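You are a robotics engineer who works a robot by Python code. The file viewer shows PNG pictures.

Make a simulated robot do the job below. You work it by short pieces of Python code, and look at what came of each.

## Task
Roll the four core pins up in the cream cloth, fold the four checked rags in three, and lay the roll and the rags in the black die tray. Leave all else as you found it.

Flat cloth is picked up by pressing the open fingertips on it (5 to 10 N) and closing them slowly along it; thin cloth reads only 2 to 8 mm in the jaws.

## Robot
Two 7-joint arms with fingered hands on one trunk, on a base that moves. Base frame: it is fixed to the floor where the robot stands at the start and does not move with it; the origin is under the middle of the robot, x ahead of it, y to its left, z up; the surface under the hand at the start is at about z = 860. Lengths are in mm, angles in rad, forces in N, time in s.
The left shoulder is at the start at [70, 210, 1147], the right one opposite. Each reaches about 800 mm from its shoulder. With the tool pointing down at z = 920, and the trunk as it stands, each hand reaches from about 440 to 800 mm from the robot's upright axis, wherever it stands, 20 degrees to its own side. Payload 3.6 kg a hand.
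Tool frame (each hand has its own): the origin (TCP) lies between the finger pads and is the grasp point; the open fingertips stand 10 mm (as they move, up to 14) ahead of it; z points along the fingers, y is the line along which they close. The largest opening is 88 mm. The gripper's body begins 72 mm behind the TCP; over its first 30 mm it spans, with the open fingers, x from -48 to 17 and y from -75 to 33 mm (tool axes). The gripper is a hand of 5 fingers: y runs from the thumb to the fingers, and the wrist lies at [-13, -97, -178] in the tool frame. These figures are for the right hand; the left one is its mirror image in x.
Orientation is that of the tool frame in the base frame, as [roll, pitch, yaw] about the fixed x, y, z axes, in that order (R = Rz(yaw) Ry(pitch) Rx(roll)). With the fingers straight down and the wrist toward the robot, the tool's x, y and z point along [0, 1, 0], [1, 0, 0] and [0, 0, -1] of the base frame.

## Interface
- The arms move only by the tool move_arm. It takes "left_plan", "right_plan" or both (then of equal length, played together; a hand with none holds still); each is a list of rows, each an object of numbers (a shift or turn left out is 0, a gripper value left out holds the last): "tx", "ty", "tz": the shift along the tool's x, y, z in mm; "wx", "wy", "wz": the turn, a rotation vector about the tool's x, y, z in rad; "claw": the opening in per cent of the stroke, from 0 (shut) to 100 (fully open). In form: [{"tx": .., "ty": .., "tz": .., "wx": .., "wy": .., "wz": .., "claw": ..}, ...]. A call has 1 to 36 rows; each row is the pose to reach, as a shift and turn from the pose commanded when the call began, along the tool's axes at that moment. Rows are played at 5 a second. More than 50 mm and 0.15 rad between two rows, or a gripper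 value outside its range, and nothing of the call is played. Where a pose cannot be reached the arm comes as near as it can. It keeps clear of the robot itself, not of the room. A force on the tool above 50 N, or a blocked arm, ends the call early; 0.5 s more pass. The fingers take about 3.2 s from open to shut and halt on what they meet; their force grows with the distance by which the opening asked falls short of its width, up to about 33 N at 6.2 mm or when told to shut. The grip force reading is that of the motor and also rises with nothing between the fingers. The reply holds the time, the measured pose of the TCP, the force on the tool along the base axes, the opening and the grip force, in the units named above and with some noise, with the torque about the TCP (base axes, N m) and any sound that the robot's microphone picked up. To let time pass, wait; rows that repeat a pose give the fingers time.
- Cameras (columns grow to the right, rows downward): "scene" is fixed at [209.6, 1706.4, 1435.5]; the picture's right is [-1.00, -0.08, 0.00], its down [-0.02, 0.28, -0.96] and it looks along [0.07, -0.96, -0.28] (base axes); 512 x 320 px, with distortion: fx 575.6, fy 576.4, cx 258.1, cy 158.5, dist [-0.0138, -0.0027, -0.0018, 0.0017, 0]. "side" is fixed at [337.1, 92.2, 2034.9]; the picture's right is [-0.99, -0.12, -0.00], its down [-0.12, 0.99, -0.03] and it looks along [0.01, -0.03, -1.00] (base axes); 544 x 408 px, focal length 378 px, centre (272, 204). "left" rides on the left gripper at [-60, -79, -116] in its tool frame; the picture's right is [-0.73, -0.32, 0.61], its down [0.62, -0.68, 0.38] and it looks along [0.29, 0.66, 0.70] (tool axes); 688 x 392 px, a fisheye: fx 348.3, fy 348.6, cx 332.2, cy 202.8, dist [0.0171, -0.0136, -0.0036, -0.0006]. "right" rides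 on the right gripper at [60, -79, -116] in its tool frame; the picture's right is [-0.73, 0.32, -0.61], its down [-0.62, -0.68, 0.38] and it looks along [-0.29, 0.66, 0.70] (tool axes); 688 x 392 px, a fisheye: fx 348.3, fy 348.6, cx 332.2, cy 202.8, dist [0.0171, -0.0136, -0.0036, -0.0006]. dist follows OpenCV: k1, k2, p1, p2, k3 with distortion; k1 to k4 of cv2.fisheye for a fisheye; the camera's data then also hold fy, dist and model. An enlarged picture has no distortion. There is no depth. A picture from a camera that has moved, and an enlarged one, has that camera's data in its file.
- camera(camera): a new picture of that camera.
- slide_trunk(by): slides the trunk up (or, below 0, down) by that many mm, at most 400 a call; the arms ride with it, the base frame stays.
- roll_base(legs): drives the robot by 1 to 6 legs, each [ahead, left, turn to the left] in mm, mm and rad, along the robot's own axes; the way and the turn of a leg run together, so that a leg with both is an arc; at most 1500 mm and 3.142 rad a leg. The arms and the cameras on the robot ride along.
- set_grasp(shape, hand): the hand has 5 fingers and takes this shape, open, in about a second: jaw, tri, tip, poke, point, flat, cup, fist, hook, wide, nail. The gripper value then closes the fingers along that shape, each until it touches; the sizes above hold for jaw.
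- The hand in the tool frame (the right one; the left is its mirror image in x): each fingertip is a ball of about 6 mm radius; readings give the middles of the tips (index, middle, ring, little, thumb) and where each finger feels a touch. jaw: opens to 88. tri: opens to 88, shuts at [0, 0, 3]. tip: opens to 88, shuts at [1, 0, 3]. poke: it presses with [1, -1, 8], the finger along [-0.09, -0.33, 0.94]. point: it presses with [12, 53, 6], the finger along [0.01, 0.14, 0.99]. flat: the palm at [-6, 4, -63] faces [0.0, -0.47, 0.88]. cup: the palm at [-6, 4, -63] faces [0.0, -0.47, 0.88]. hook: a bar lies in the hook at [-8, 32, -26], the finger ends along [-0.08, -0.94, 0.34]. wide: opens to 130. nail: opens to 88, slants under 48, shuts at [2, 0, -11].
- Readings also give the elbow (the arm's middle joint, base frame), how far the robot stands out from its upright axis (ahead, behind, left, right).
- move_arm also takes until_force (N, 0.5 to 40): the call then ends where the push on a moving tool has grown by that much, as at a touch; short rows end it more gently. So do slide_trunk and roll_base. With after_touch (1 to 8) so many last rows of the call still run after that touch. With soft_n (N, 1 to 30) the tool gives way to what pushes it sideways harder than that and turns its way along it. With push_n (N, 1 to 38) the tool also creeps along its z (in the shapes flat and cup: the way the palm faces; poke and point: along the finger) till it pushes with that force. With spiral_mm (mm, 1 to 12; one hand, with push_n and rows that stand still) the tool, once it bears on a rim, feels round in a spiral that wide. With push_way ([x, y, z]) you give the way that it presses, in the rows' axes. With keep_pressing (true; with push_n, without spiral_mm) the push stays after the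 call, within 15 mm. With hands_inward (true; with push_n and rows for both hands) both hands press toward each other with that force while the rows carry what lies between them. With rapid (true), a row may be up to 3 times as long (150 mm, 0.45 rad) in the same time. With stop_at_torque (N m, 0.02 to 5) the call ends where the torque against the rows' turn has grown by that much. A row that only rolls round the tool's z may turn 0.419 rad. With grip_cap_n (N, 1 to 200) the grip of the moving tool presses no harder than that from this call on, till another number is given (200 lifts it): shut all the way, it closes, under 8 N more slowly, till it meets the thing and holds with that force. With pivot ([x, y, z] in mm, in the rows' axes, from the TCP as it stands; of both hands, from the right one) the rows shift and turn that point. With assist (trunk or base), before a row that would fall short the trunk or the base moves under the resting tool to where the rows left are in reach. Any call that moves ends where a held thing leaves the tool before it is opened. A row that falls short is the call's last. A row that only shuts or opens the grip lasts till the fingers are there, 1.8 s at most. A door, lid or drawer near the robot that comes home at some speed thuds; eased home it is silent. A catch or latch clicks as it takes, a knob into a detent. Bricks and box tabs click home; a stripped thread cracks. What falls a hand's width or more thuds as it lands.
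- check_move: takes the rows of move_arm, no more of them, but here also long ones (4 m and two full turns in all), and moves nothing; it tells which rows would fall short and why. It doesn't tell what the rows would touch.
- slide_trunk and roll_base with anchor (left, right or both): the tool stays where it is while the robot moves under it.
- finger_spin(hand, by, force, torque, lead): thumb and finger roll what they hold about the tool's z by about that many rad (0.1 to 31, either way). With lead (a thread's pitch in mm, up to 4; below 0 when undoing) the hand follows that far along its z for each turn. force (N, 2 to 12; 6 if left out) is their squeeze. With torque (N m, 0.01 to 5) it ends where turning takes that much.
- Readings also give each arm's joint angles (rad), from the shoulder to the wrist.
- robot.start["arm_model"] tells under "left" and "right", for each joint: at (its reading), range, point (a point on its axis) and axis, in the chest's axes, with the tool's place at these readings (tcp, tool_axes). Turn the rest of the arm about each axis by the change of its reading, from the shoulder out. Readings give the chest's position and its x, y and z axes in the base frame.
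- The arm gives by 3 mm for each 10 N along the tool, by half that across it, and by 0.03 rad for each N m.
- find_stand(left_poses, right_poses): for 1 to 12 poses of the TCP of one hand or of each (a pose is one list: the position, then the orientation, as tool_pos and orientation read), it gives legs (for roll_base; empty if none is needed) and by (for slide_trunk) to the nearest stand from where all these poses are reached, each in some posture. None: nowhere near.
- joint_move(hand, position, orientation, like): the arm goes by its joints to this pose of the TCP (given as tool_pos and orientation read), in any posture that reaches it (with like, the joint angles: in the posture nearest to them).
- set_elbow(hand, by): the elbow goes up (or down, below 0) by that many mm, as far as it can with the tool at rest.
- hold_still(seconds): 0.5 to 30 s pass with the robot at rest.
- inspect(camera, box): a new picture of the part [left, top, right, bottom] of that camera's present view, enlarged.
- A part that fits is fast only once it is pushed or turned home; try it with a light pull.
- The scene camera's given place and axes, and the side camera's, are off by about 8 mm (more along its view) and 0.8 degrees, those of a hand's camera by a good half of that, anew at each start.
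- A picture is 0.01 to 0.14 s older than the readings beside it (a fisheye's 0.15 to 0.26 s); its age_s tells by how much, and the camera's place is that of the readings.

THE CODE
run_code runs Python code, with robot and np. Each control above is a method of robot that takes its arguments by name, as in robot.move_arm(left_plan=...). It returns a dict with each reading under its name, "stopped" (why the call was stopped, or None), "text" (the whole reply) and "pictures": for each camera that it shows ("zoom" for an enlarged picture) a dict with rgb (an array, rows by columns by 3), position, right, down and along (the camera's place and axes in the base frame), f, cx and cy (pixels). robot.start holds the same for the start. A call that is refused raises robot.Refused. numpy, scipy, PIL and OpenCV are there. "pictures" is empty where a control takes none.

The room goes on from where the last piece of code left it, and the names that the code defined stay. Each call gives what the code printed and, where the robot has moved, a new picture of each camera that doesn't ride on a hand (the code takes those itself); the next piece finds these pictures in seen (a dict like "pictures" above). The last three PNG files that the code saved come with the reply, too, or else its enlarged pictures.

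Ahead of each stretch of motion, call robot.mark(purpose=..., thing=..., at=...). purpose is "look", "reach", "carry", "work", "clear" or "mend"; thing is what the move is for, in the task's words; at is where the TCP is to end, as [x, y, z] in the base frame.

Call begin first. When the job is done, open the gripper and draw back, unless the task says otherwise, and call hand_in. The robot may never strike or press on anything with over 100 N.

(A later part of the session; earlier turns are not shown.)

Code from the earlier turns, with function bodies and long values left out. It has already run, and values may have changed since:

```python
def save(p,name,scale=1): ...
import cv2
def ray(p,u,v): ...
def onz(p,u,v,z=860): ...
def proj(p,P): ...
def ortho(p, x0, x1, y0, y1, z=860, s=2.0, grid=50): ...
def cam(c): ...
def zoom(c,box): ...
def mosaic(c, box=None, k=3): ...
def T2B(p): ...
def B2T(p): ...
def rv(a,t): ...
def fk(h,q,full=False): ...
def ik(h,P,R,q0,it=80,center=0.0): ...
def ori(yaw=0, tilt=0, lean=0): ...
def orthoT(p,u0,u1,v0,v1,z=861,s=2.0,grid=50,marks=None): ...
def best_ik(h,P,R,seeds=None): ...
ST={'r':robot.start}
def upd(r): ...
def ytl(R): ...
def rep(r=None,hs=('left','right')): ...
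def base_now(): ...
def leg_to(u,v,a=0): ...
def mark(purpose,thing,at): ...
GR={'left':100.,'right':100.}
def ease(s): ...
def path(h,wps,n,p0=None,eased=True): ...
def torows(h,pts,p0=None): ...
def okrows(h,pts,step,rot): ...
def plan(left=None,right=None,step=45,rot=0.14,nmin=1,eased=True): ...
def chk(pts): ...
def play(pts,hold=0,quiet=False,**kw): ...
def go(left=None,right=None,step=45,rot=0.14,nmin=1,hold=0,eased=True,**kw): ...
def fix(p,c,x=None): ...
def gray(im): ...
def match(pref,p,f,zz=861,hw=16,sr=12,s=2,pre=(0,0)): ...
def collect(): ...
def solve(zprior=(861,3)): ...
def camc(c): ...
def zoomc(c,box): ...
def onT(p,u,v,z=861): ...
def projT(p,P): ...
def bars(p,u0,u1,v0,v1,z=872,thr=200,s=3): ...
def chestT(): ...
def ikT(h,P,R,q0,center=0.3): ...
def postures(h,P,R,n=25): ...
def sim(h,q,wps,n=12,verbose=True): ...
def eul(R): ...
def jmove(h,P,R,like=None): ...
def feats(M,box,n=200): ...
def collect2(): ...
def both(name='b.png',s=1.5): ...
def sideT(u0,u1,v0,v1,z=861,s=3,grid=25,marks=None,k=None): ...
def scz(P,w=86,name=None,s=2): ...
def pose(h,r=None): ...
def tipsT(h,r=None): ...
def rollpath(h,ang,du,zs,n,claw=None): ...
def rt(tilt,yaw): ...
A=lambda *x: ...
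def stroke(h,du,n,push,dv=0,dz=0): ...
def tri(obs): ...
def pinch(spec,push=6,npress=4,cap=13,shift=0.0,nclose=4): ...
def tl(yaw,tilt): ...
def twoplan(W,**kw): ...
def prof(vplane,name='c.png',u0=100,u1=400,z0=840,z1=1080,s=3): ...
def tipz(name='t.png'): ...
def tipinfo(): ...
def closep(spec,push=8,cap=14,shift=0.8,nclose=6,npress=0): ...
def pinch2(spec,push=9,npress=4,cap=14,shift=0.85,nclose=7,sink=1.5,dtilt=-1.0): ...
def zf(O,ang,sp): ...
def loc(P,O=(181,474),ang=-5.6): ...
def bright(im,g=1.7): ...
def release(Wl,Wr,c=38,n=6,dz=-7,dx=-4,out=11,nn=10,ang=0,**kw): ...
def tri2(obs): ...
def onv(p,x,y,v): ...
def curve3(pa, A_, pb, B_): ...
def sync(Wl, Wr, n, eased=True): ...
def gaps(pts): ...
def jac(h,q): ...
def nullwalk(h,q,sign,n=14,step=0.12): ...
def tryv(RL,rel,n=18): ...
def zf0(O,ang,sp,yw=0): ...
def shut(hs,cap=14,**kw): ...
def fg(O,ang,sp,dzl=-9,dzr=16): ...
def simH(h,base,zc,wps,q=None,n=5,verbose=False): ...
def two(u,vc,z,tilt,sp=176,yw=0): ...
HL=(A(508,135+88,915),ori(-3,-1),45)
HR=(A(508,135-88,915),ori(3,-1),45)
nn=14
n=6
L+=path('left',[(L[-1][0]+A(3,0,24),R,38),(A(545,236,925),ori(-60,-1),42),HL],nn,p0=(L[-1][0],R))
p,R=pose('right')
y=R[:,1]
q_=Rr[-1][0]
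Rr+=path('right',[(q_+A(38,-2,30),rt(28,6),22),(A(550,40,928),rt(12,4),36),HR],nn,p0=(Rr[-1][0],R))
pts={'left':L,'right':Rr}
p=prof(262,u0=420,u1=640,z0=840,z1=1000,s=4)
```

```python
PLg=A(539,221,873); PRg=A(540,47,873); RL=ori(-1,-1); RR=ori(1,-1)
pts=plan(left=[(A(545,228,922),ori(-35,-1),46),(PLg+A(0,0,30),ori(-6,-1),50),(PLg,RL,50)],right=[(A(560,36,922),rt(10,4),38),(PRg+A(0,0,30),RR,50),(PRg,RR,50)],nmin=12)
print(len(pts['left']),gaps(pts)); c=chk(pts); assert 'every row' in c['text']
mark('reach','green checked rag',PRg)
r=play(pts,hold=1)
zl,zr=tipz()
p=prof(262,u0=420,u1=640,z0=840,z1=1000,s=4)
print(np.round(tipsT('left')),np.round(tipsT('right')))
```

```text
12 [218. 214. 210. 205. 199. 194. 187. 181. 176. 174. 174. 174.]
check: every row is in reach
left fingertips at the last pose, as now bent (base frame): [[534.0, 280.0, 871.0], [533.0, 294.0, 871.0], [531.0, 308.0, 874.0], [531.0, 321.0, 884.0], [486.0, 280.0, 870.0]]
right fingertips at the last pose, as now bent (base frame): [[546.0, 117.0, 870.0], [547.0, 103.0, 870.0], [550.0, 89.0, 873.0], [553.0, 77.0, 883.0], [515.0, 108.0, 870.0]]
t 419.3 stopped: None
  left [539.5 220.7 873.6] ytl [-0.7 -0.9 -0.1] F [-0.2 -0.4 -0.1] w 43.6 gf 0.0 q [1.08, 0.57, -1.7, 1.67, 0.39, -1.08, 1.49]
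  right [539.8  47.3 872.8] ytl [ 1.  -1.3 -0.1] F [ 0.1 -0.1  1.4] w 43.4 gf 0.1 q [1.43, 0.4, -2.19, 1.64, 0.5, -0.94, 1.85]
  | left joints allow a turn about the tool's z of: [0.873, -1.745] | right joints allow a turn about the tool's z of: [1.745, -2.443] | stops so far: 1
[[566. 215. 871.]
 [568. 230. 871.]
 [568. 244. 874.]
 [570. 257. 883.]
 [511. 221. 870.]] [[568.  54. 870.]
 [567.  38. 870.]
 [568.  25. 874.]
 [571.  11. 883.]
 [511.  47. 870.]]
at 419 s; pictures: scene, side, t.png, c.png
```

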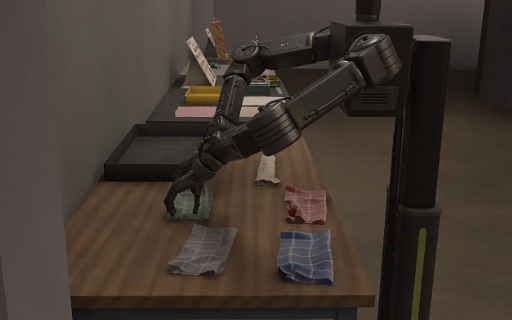

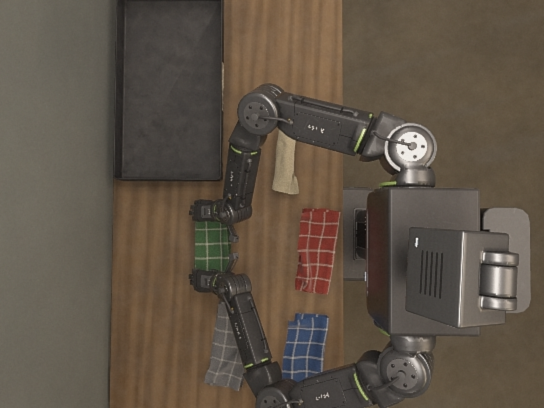

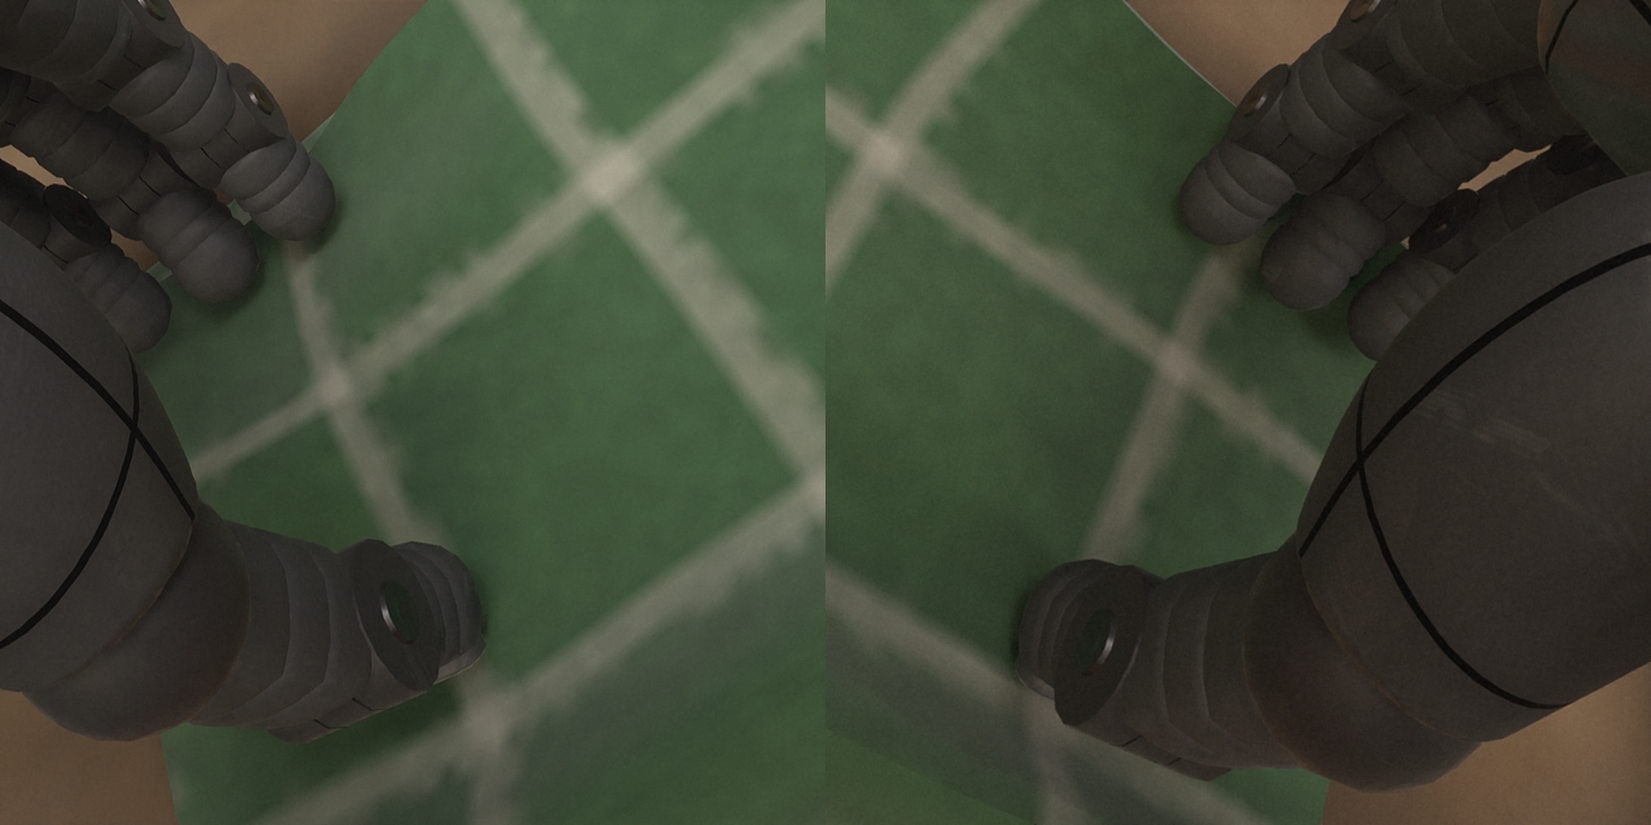

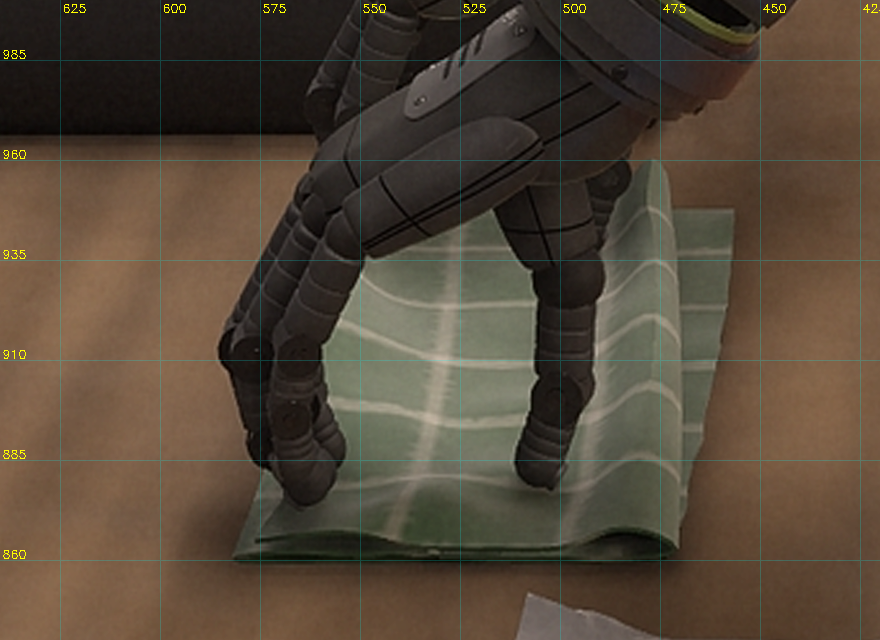

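```python
mark('reach','green checked rag',PRg+A(19,0,0))
r=pinch2({'left':(PLg+A(-1,0,-1),RL),'right':(PRg+A(0,0,-1),RR)},push=9,npress=3,cap=14,shift=0.85,nclose=8,sink=1.5,dtilt=-1)
zl,zr=tipz()
p=prof(262,u0=420,u1=640,z0=840,z1=1000,s=4)
zl,zr=both()
```

```text
t 422.7 stopped: None
  left [555.5 220.4 866.4] ytl [-1.4 -2.2  0.3] F [-2.3  0.3 10.2] w 12.6 gf 13.9 q [1.08, 0.54, -1.69, 1.58, 0.39, -1.03, 1.46]
  right [557.7  47.3 865.5] ytl [ 1.1 -2.3 -0.1] F [-2.8  0.4 12. ] w 12.2 gf 14.4 q [1.41, 0.38, -2.17, 1.55, 0.51, -0.89, 1.82]
  | left_mean force: [-2.79, -0.53, 9.78] | right_mean force: [-2.89, 0.08, 10.33] | left joints allow a turn about the tool's z of: [0.873, -1.745] | right joints allow a turn about the tool's z of: [1.745, -2.094] | stops so far: 1
at 423 s; pictures: scene, side, t.png, c.png, b.png
```

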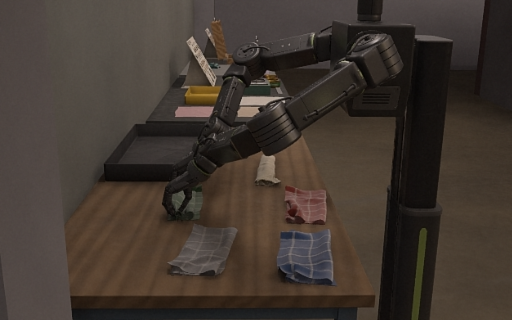

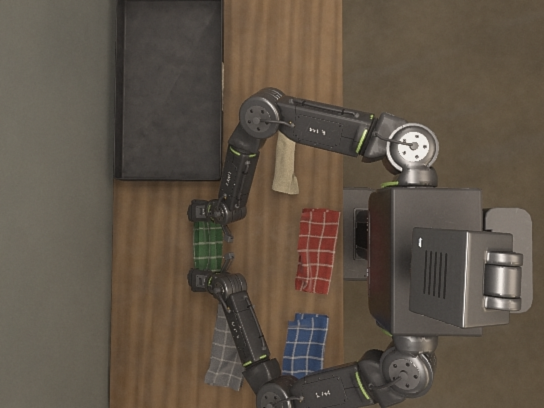

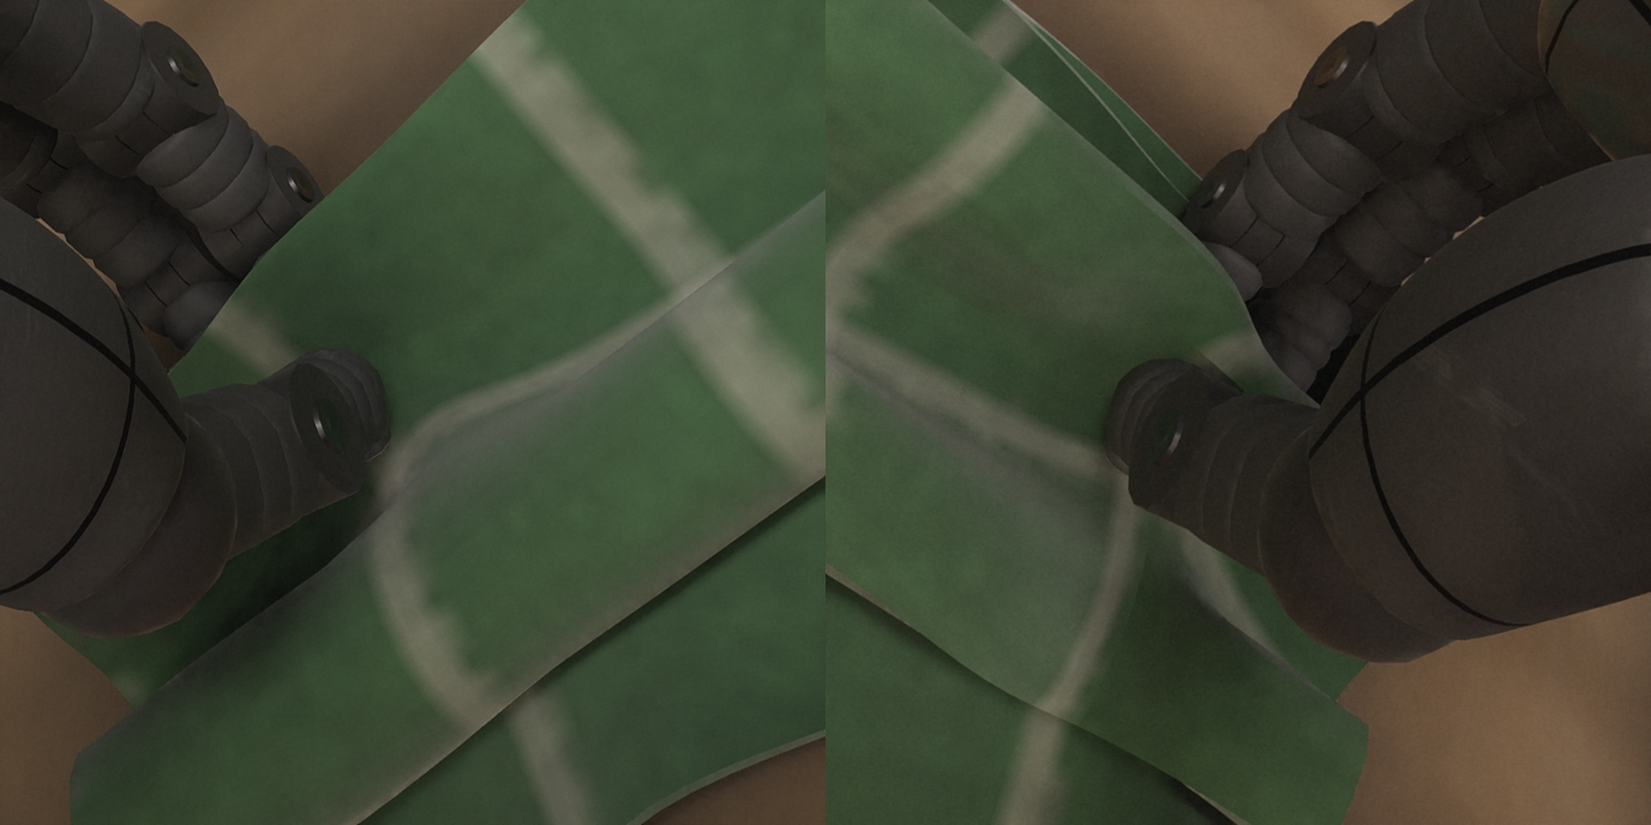

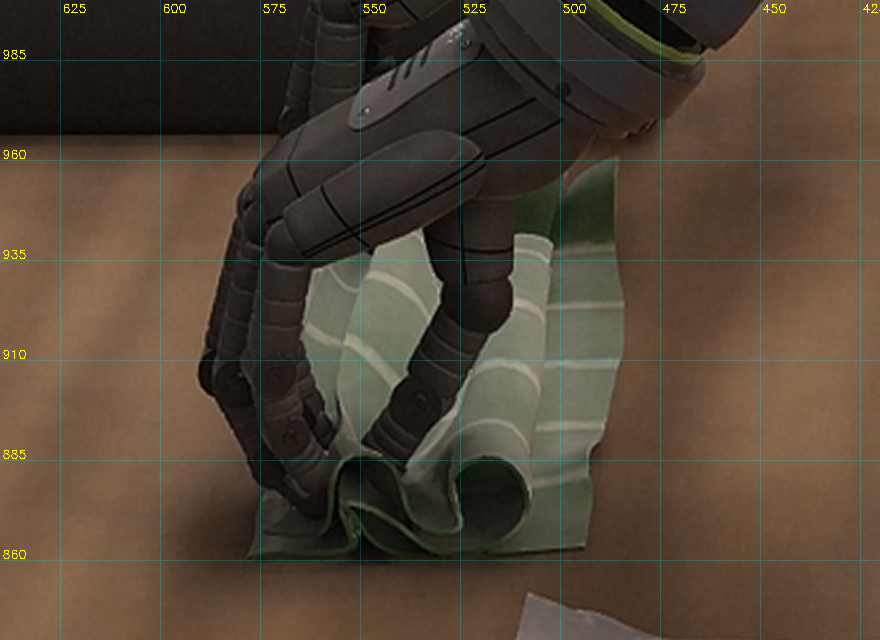

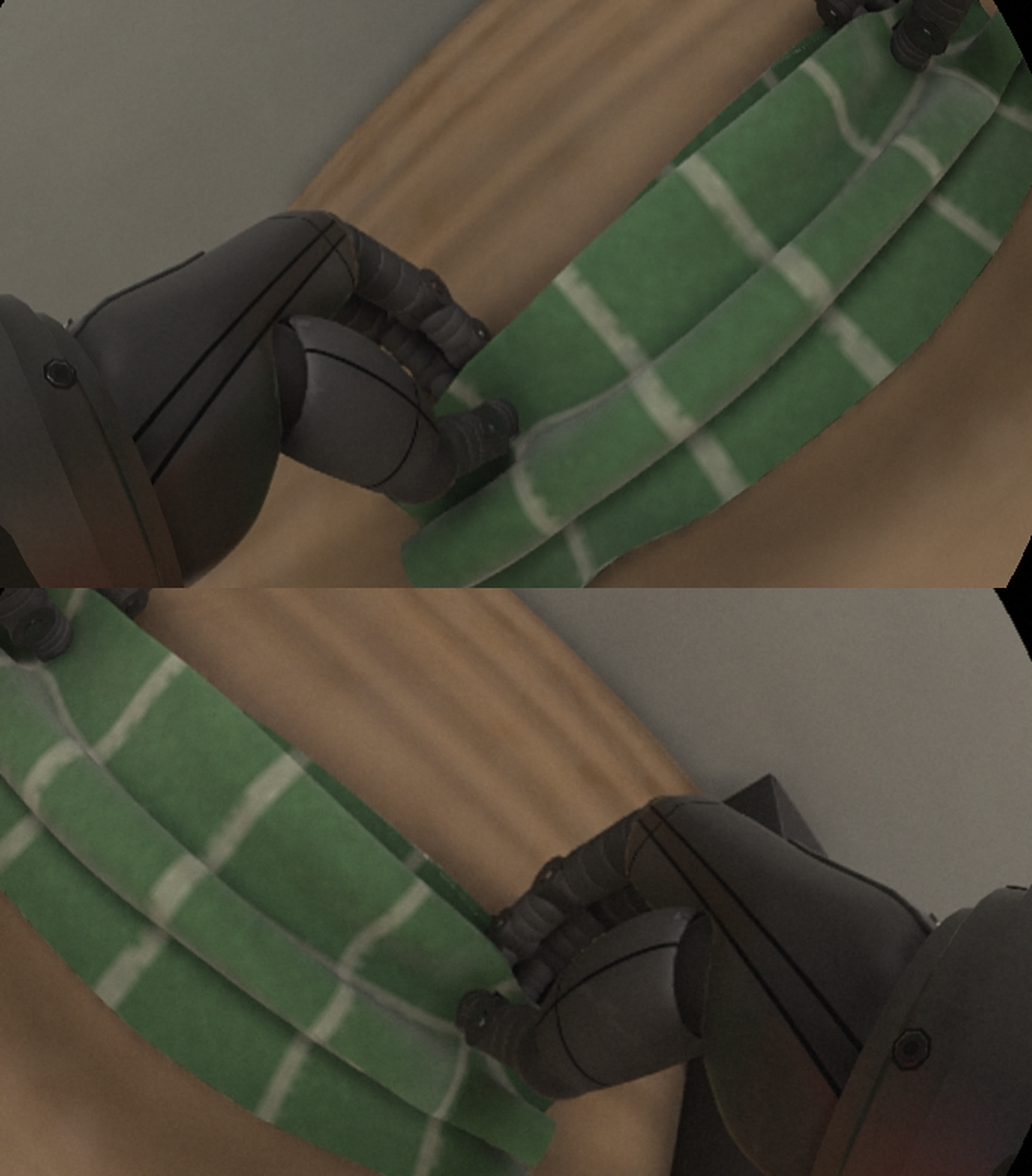

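```python
def lift2(d,n,tilt=None):
    pts={}
    for h in ('left','right'):
        p,R=pose(h); R1=R if tilt is None else rv([0,1,0],np.radians(tilt))@R
        pts[h]=path(h,[(p+A(*d),R1)],n)
    return pts
pts=lift2((-4,0,36),5)
mark('carry','green checked rag',pts['right'][-1][0])
r=play(pts,hold=1)
p=prof(262,u0=420,u1=640,z0=840,z1=1000,s=4)
zl,zr=both()
```

```text
t 424.7 stopped: None
  left [552.1 221.4 901.8] ytl [-1.4 -2.1  0.2] F [-0.2 -0.4 -0.8] w 8.2 gf 13.8 q [1.12, 0.59, -1.66, 1.7, 0.43, -1.11, 1.44]
  right [555.3  46.8 901.7] ytl [ 1.1 -2.1 -0.1] F [ 0.3  0.8 -0.3] w 8.8 gf 14.3 q [1.47, 0.43, -2.15, 1.66, 0.55, -0.94, 1.79]
  | left joints allow a turn about the tool's z of: [0.873, -1.745] | right joints allow a turn about the tool's z of: [1.745, -2.269] | stops so far: 1
at 425 s; pictures: scene, side, c.png, b.png
```

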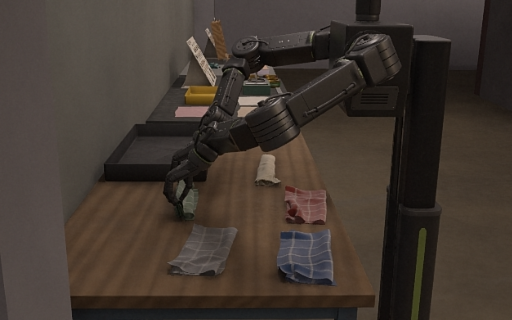

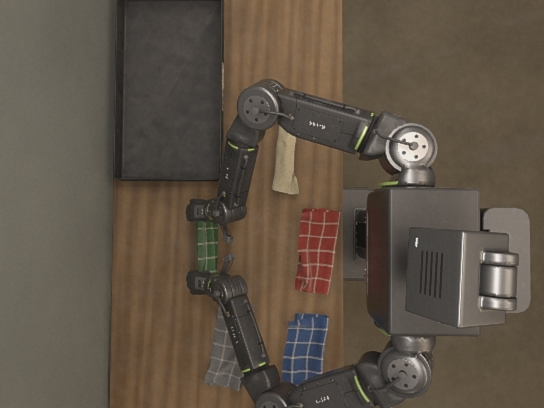

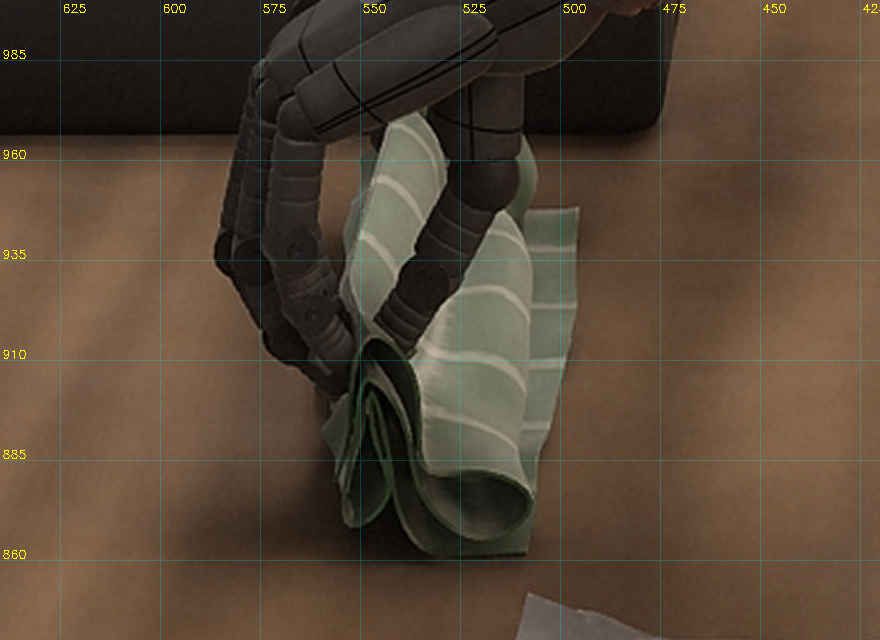

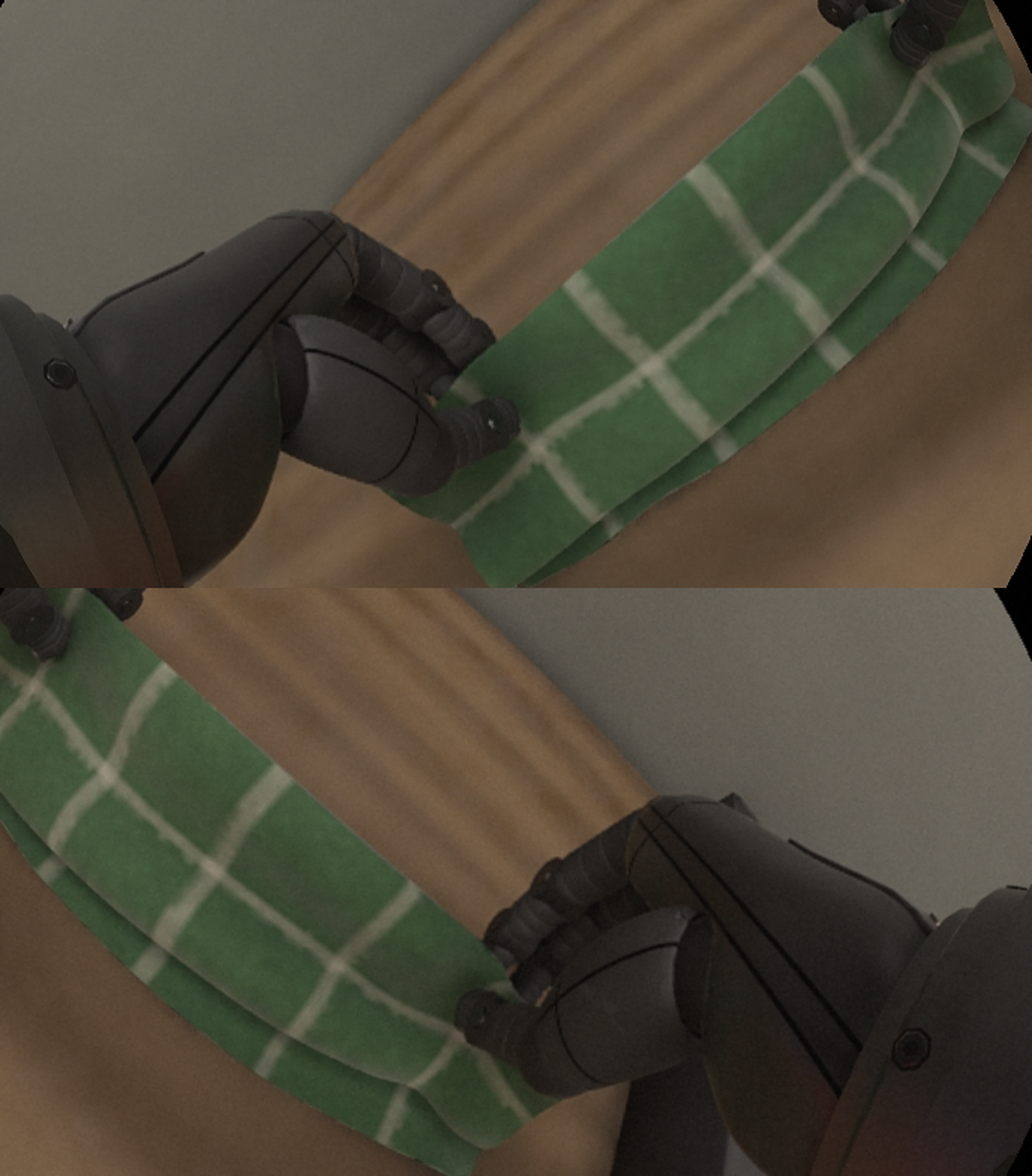

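```python
z=zoomc('scene',[230,95,330,158]); save(bright(z['rgb'],1.8),'s.png',2)
S=camc('scene')
print(onT(S,295,127.5,860),onT(S,230,127.5,860),onT(S,375,294,860))
for base in ((30,-330,0),(40,-320,0),(15,-310,-10),(25,-300,-12),(0,-300,-15)):
    vc=-500
    Ws=[two(620,vc,975,-10),two(700,vc,940,-20),two(750,vc,905,-20),two(738,vc,880,-12),two(745,vc,876,-3),two(760,vc,875,-2)]
    print(base,[ (h[0],[(float(a),b,c_) for a,b,c_ in simH(h,base,1175,[w[h] for w in Ws])[2:]]) for h in ('left','right')])
```

```text
[ 137.2 -839.1  860. ] [ 427.8 -831.4  860. ] [119.4 650.5 860. ]
(30, -330, 0) [('l', [(0.0, 0.21, 0.63), (0.0, 0.14, 0.47), (51.3, 0.05, 0.55), (120.4, 0.0, 0.03)]), ('r', [(0.0, 0.66, 1.25), (0.0, 0.69, 1.18), (0.0, 0.6, 0.97), (0.0, 0.6, 0.79)])]
(40, -320, 0) [('l', [(0.0, 0.21, 0.68), (0.0, 0.16, 0.55), (48.5, 0.0, 0.1), (216.5, 0.0, 0.03)]), ('r', [(0.0, 0.66, 1.3), (0.0, 0.69, 1.24), (0.0, 0.59, 1.04), (0.0, 0.59, 0.88)])]
(15, -310, -10) [('l', [(0.0, 0.33, 0.81), (0.0, 0.41, 0.72), (4.9, 0.21, 0.27), (266.1, 0.0, 0.03)]), ('r', [(0.0, 0.75, 0.82), (0.0, 0.68, 0.71), (16.1, 0.04, 0.08), (167.2, 0.0, 0.92)])]
(25, -300, -12) [('l', [(0.0, 0.3, 0.92), (0.0, 0.4, 0.84), (0.0, 0.34, 0.51), (10.3, 0.06, 0.11)]), ('r', [(0.0, 0.74, 0.83), (0.0, 0.68, 0.73), (13.0, 0.03, 0.07), (331.3, 0.0, 0.03)])]
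(0, -300, -15) [('l', [(0.0, 0.33, 0.83), (0.0, 0.45, 0.73), (3.1, 0.14, 0.18), (192.6, 0.0, 0.57)]), ('r', [(5.9, 0.16, 0.19), (46.0, 0.23, 0.49), (454.4, 0.0, 0.07), (458.1, 0.0, 1.27)])]
at 425 s; pictures: s.png
```

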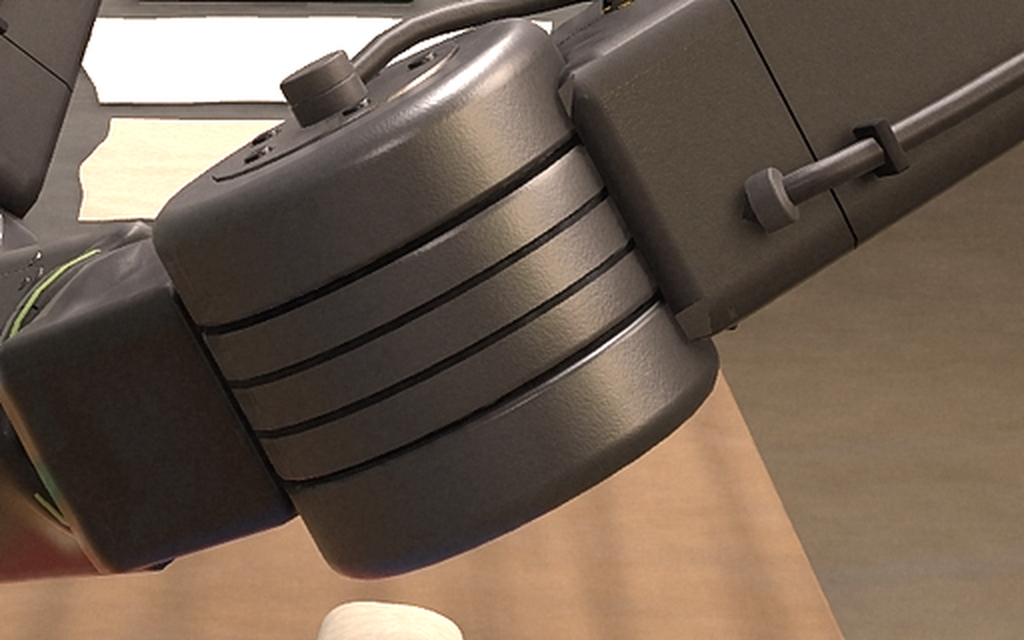

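```python
for n in ('S0','Sf','ps'): print(n,globals()[n]['rgb'].shape,np.round(globals()[n]['position']))
P0=fix(robot.start['pictures']['scene'],'scene')
im=bright(P0['rgb'],1.7).copy(); im=cv2.resize(im,None,fx=3,fy=3,interpolation=cv2.INTER_CUBIC)
for v in range(-1000,-500,100):
    uv=projT(P0,[[122,v,860],[400,v,860]])*3+1
    cv2.line(im,tuple(int(x) for x in uv[0]),(int(uv[0][0])+40,int(uv[0][1])),(0,255,255),1); cv2.putText(im,str(v),(int(uv[0][0])+42,int(uv[0][1])+4),0,0.35,(255,255,0),1)
save(im[200:700,400:1200],'s.png',1.6)
print(im.shape)
```

```text
S0 (569, 959, 3) [ 210. 1706. 1436.]
Sf (569, 959, 3) [ 198. 1705. 1431.]
ps (320, 512, 3) [ 198. 1705. 1431.]
(960, 1536, 3)
at 425 s; pictures: s.png
```

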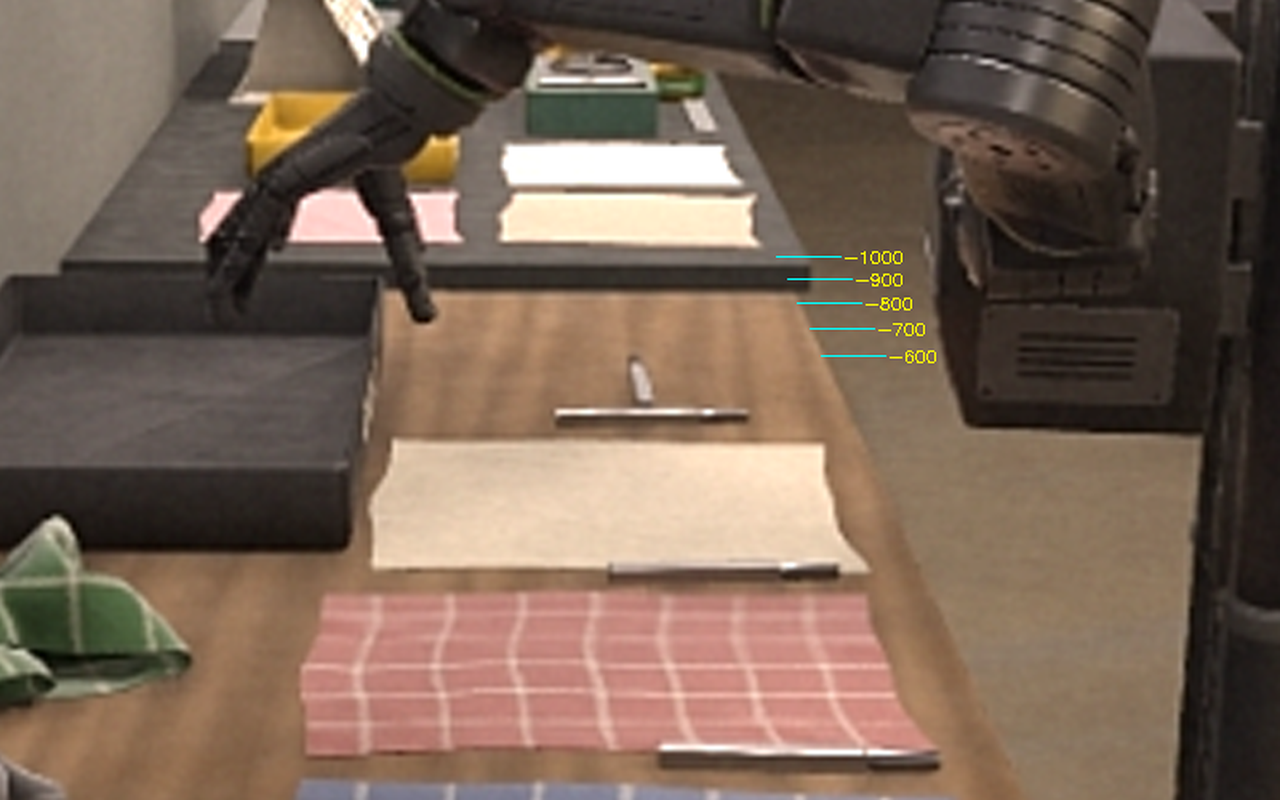

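```python
for base,zc in (((15,-440,0),1175),((30,-440,0),1175),((40,-440,0),1190),((50,-440,0),1210),((50,-450,0),1230)):
    vc=-500
    Ws=[two(620,vc,975,-10),two(700,vc,940,-20),two(750,vc,905,-20),two(738,vc,880,-12),two(745,vc,876,-3),two(760,vc,875,-2)]
    print(base,zc,[ (h[0],[(float(a),b,c_) for a,b,c_ in simH(h,base,zc,[w[h] for w in Ws])[2:]]) for h in ('left','right')])
```

```text
(15, -440, 0) 1175 [('l', [(0.0, 0.43, 0.96), (0.0, 0.52, 0.88), (0.0, 0.36, 0.52), (14.1, 0.05, 0.11)]), ('r', [(0.0, 0.53, 1.15), (0.0, 0.6, 1.09), (0.0, 0.55, 0.84), (0.0, 0.56, 0.61)])]
(30, -440, 0) 1175 [('l', [(0.0, 0.4, 1.08), (0.0, 0.49, 1.01), (0.0, 0.46, 0.74), (0.0, 0.34, 0.46)]), ('r', [(0.0, 0.5, 1.25), (0.0, 0.56, 1.19), (0.0, 0.52, 0.97), (0.0, 0.53, 0.81)])]
(40, -440, 0) 1190 [('l', [(0.0, 0.38, 1.12), (0.0, 0.48, 1.05), (0.0, 0.48, 0.81), (0.0, 0.39, 0.58)]), ('r', [(0.0, 0.48, 1.29), (0.0, 0.56, 1.23), (0.0, 0.53, 1.03), (0.0, 0.53, 0.87)])]
(50, -440, 0) 1210 [('l', [(0.0, 0.36, 1.14), (0.0, 0.48, 1.07), (0.0, 0.48, 0.85), (0.0, 0.42, 0.65)]), ('r', [(0.0, 0.48, 1.31), (0.0, 0.57, 1.25), (0.0, 0.53, 1.06), (0.0, 0.54, 0.91)])]
(50, -450, 0) 1230 [('l', [(0.0, 0.38, 1.11), (0.0, 0.51, 1.04), (0.0, 0.51, 0.81), (0.0, 0.42, 0.6)]), ('r', [(0.0, 0.48, 1.26), (0.0, 0.59, 1.19), (0.0, 0.56, 1.0), (0.0, 0.56, 0.84)])]
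at 425 s; pictures: none, as the robot has not moved
```

```python
def carry2(u,vc,z,tilt,sp=174.5,ang=0,yw=1,claw=None):
    Rz=rv([0,0,1],np.radians(ang))
    return ((A(u,vc,z)+Rz@A(0,sp/2,0),Rz@rt(tilt,-yw),claw),(A(u,vc,z)+Rz@A(0,-sp/2,0),Rz@rt(tilt,yw),claw))
W=[carry2(548,134,950,-6),carry2(565,130,1060,-18)]
pts=sync([w[0] for w in W],[w[1] for w in W],7); print(gaps(pts)); c=chk(pts); assert 'every row' in c['text']
mark('carry','green checked rag',W[-1][1][0])
r=play(pts)
p=prof(262,u0=460,u1=660,z0=940,z1=1130,s=4)
zl,zr=both()
```

```text
[175. 175. 174. 174. 174. 174. 174.]
check: every row is in reach
left fingertips at the last pose, as now bent (base frame): [[548.0, 277.0, 1060.0], [544.0, 292.0, 1061.0], [541.0, 305.0, 1061.0], [536.0, 318.0, 1072.0], [532.0, 280.0, 1058.0]]
right fingertips at the last pose, as now bent (base frame): [[566.0, 115.0, 1060.0], [568.0, 101.0, 1060.0], [566.0, 85.0, 1061.0], [564.0, 74.0, 1071.0], [551.0, 110.0, 1058.0]]
t 426.8 stopped: None
  left [ 565.7  217.  1059.9] ytl [ -0.9 -17.8   0.1] F [ 0.2 -0.5 -0.9] w 8.2 gf 13.9 q [1.31, 0.69, -1.57, 2.02, 0.36, -1.35, 1.48]
  right [ 565.    42.5 1059.6] ytl [  0.9 -17.8  -0.3] F [0.5 0.5 0.4] w 8.1 gf 14.1 q [1.75, 0.56, -2.08, 2.01, 0.48, -1.19, 1.84]
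  | left joints allow a turn about the tool's z of: [1.047, -1.745] | right joints allow a turn about the tool's z of: [1.745, -1.047] | stops so far: 1
at 428 s; pictures: scene, side, c.png, b.png
```

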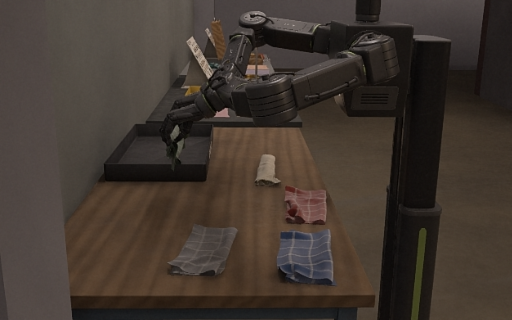

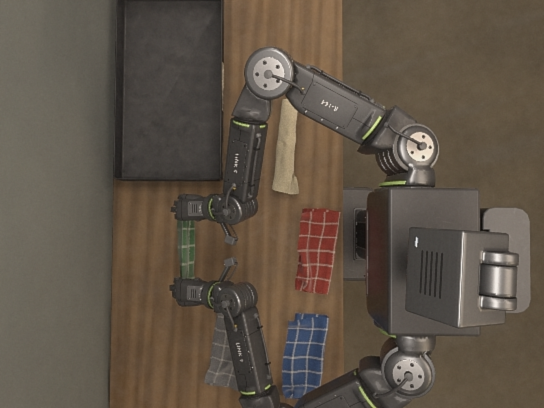

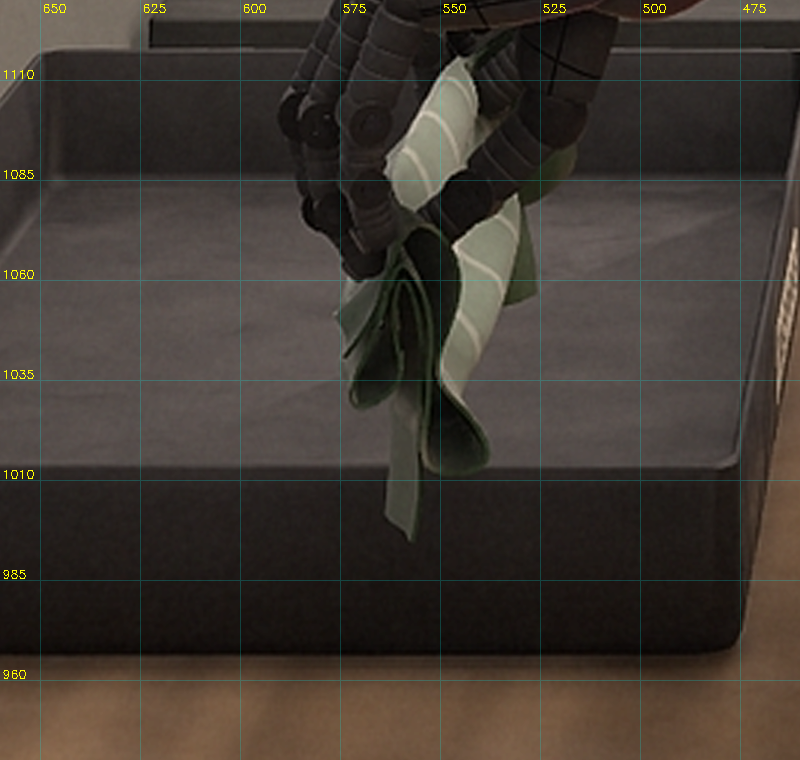

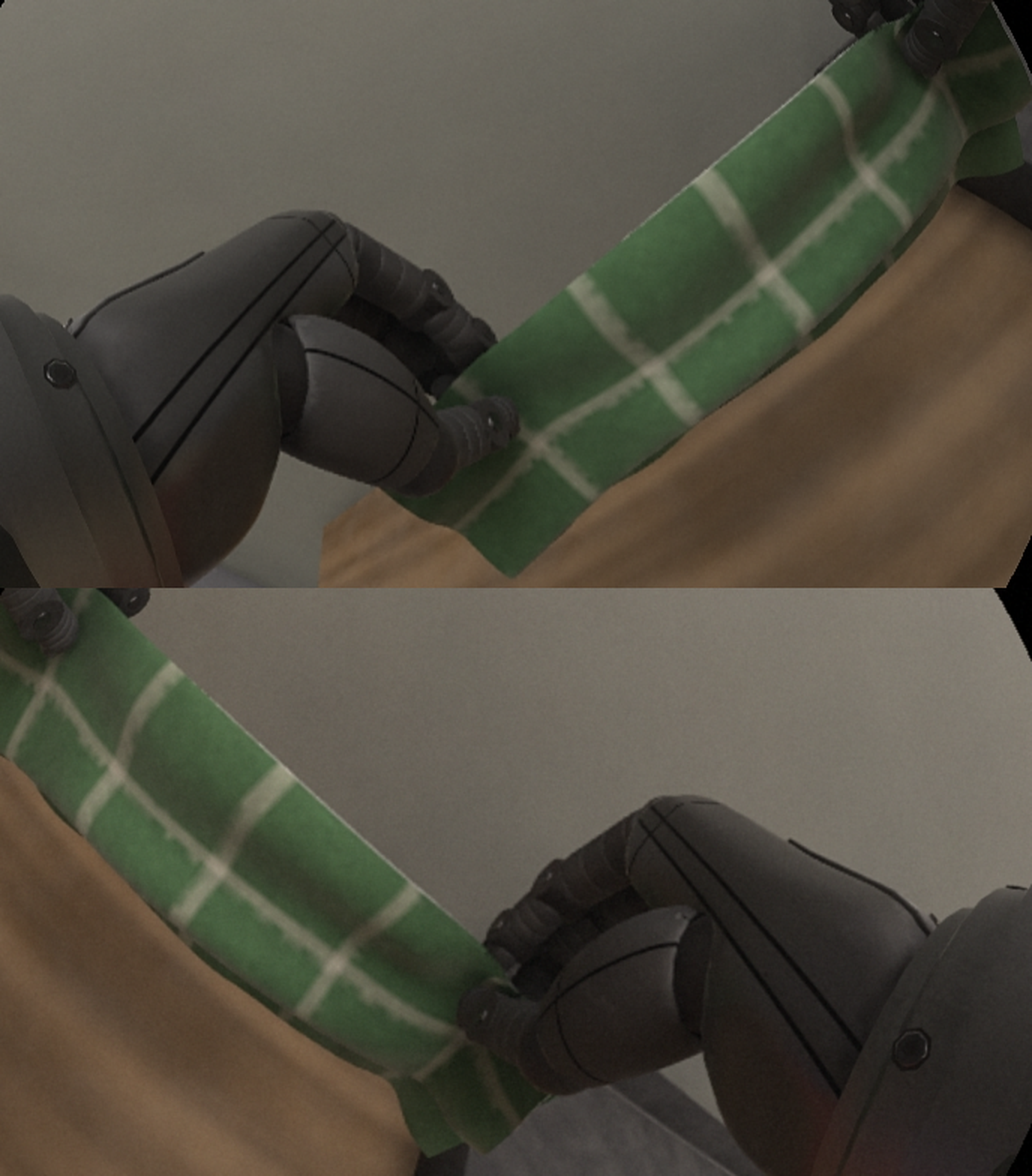

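```python
mark('carry','green checked rag',A(604,-450,975))
leg=leg_to(45,-450,0); print(leg)
r=upd(robot.roll_base(legs=[leg])); rep(r); print(base_now())
if r['stopped'] is None:
    pl,_=pose('left'); pr,_=pose('right')
    assert 540<pl[0]<700 and -560<pr[1]<-480
    r=upd(robot.slide_trunk(by=-85)); rep(r)
zl,zr=both()
```

```text
[41.1826349532285, -579.6802475892594, 0.0066647467459243215]
t 431.4 stopped: None
  left [ 602.  -360.1 1059.6] ytl [ -0.6 -17.9   0. ] F [ 0.5 -1.1 -0.6] w 8.2 gf 13.4 q [1.31, 0.69, -1.57, 2.02, 0.36, -1.35, 1.48]
  right [ 602.  -534.6 1059.9] ytl [  1.2 -17.8  -0.4] F [ 0.2  0.6 -0.6] w 7.6 gf 14.0 q [1.75, 0.56, -2.08, 2.01, 0.48, -1.19, 1.84]
  | stops so far: 1
(np.float64(42.56774216270379), np.float64(-452.9337670423453), np.float64(-0.0066647467459243215))
t 433.4 stopped: None
  left [ 601.6 -362.1  975.1] ytl [ -0.7 -17.9   0.1] F [ 0.3 -0.8  0. ] w 8.2 gf 14.1 q [1.31, 0.69, -1.57, 2.02, 0.36, -1.35, 1.48]
  right [ 601.5 -536.6  975. ] ytl [  1.1 -17.8  -0.3] F [0.6 0.7 0.6] w 7.6 gf 14.1 q [1.75, 0.56, -2.08, 2.01, 0.48, -1.19, 1.84]
  | stops so far: 1
at 434 s; pictures: scene, side, b.png
```

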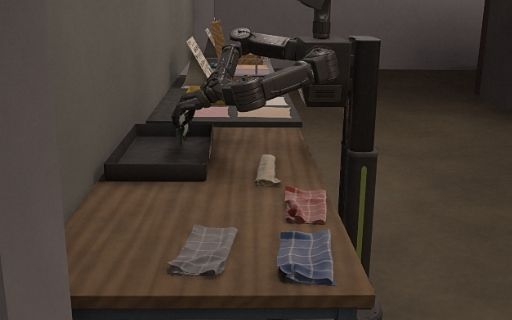

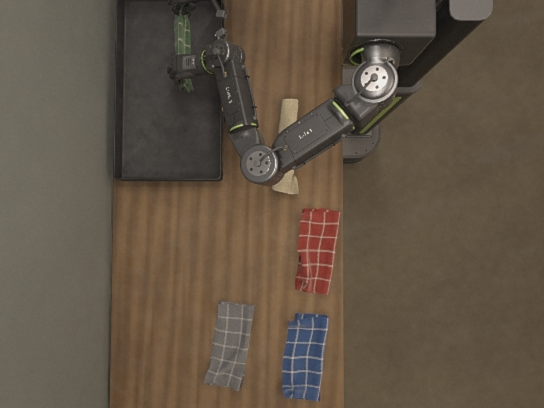

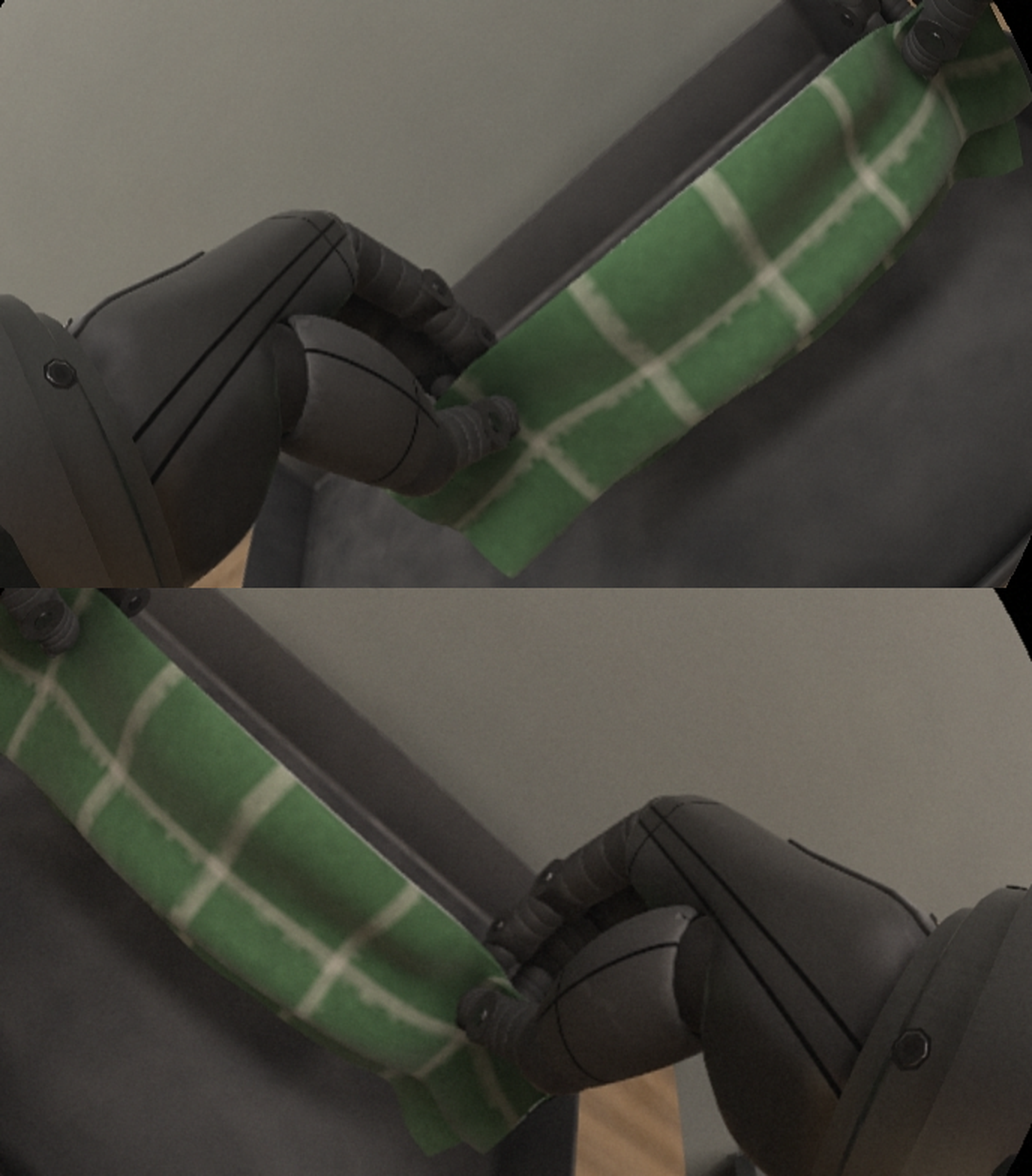

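```python
f=lambda x,y,o=0:(x/1.5,(y-o)/1.5)
print('right rim outer',[np.round(onT(zr,*f(x,y,588),917.5)) for x,y in ((579,1100),(576,1170))])
print('far rim R cam',[np.round(onT(zr,*f(x,y,588),917.5)) for x,y in ((222,592),(400,755),(530,868))])
print('far floor R cam',[np.round(onT(zr,*f(x,y,588),864)) for x,y in ((150,628),(440,885))])
print('far rim L cam',[np.round(onT(zl,*f(x,y),917.5)) for x,y in ((455,285),(600,152),(775,3))])
print('left-far floor corner',np.round(onT(zl,*f(317,487),864)))
for k,(p_,n) in enumerate(((zl,'l'),(zr,'r'))):
    pass
im=np.hstack([orthoT(zr,480,850,-720,-400,917.5,2,25),orthoT(zl,480,850,-720,-400,917.5,2,25)]); save(bright(im,1.5),'o.png')
```

```text
right rim outer [array([ 648., -640.,  918.]), array([ 607., -641.,  918.])]
far rim R cam [array([ 813., -285.,  918.]), array([ 805., -464.,  918.]), array([ 812., -584.,  918.])]
far floor R cam [array([ 800., -249.,  864.]), array([ 802., -547.,  864.])]
far rim L cam [array([ 812., -312.,  918.]), array([ 816., -449.,  918.]), array([ 816., -622.,  918.])]
left-far floor corner [808. -65. 864.]
at 434 s; pictures: o.png
```

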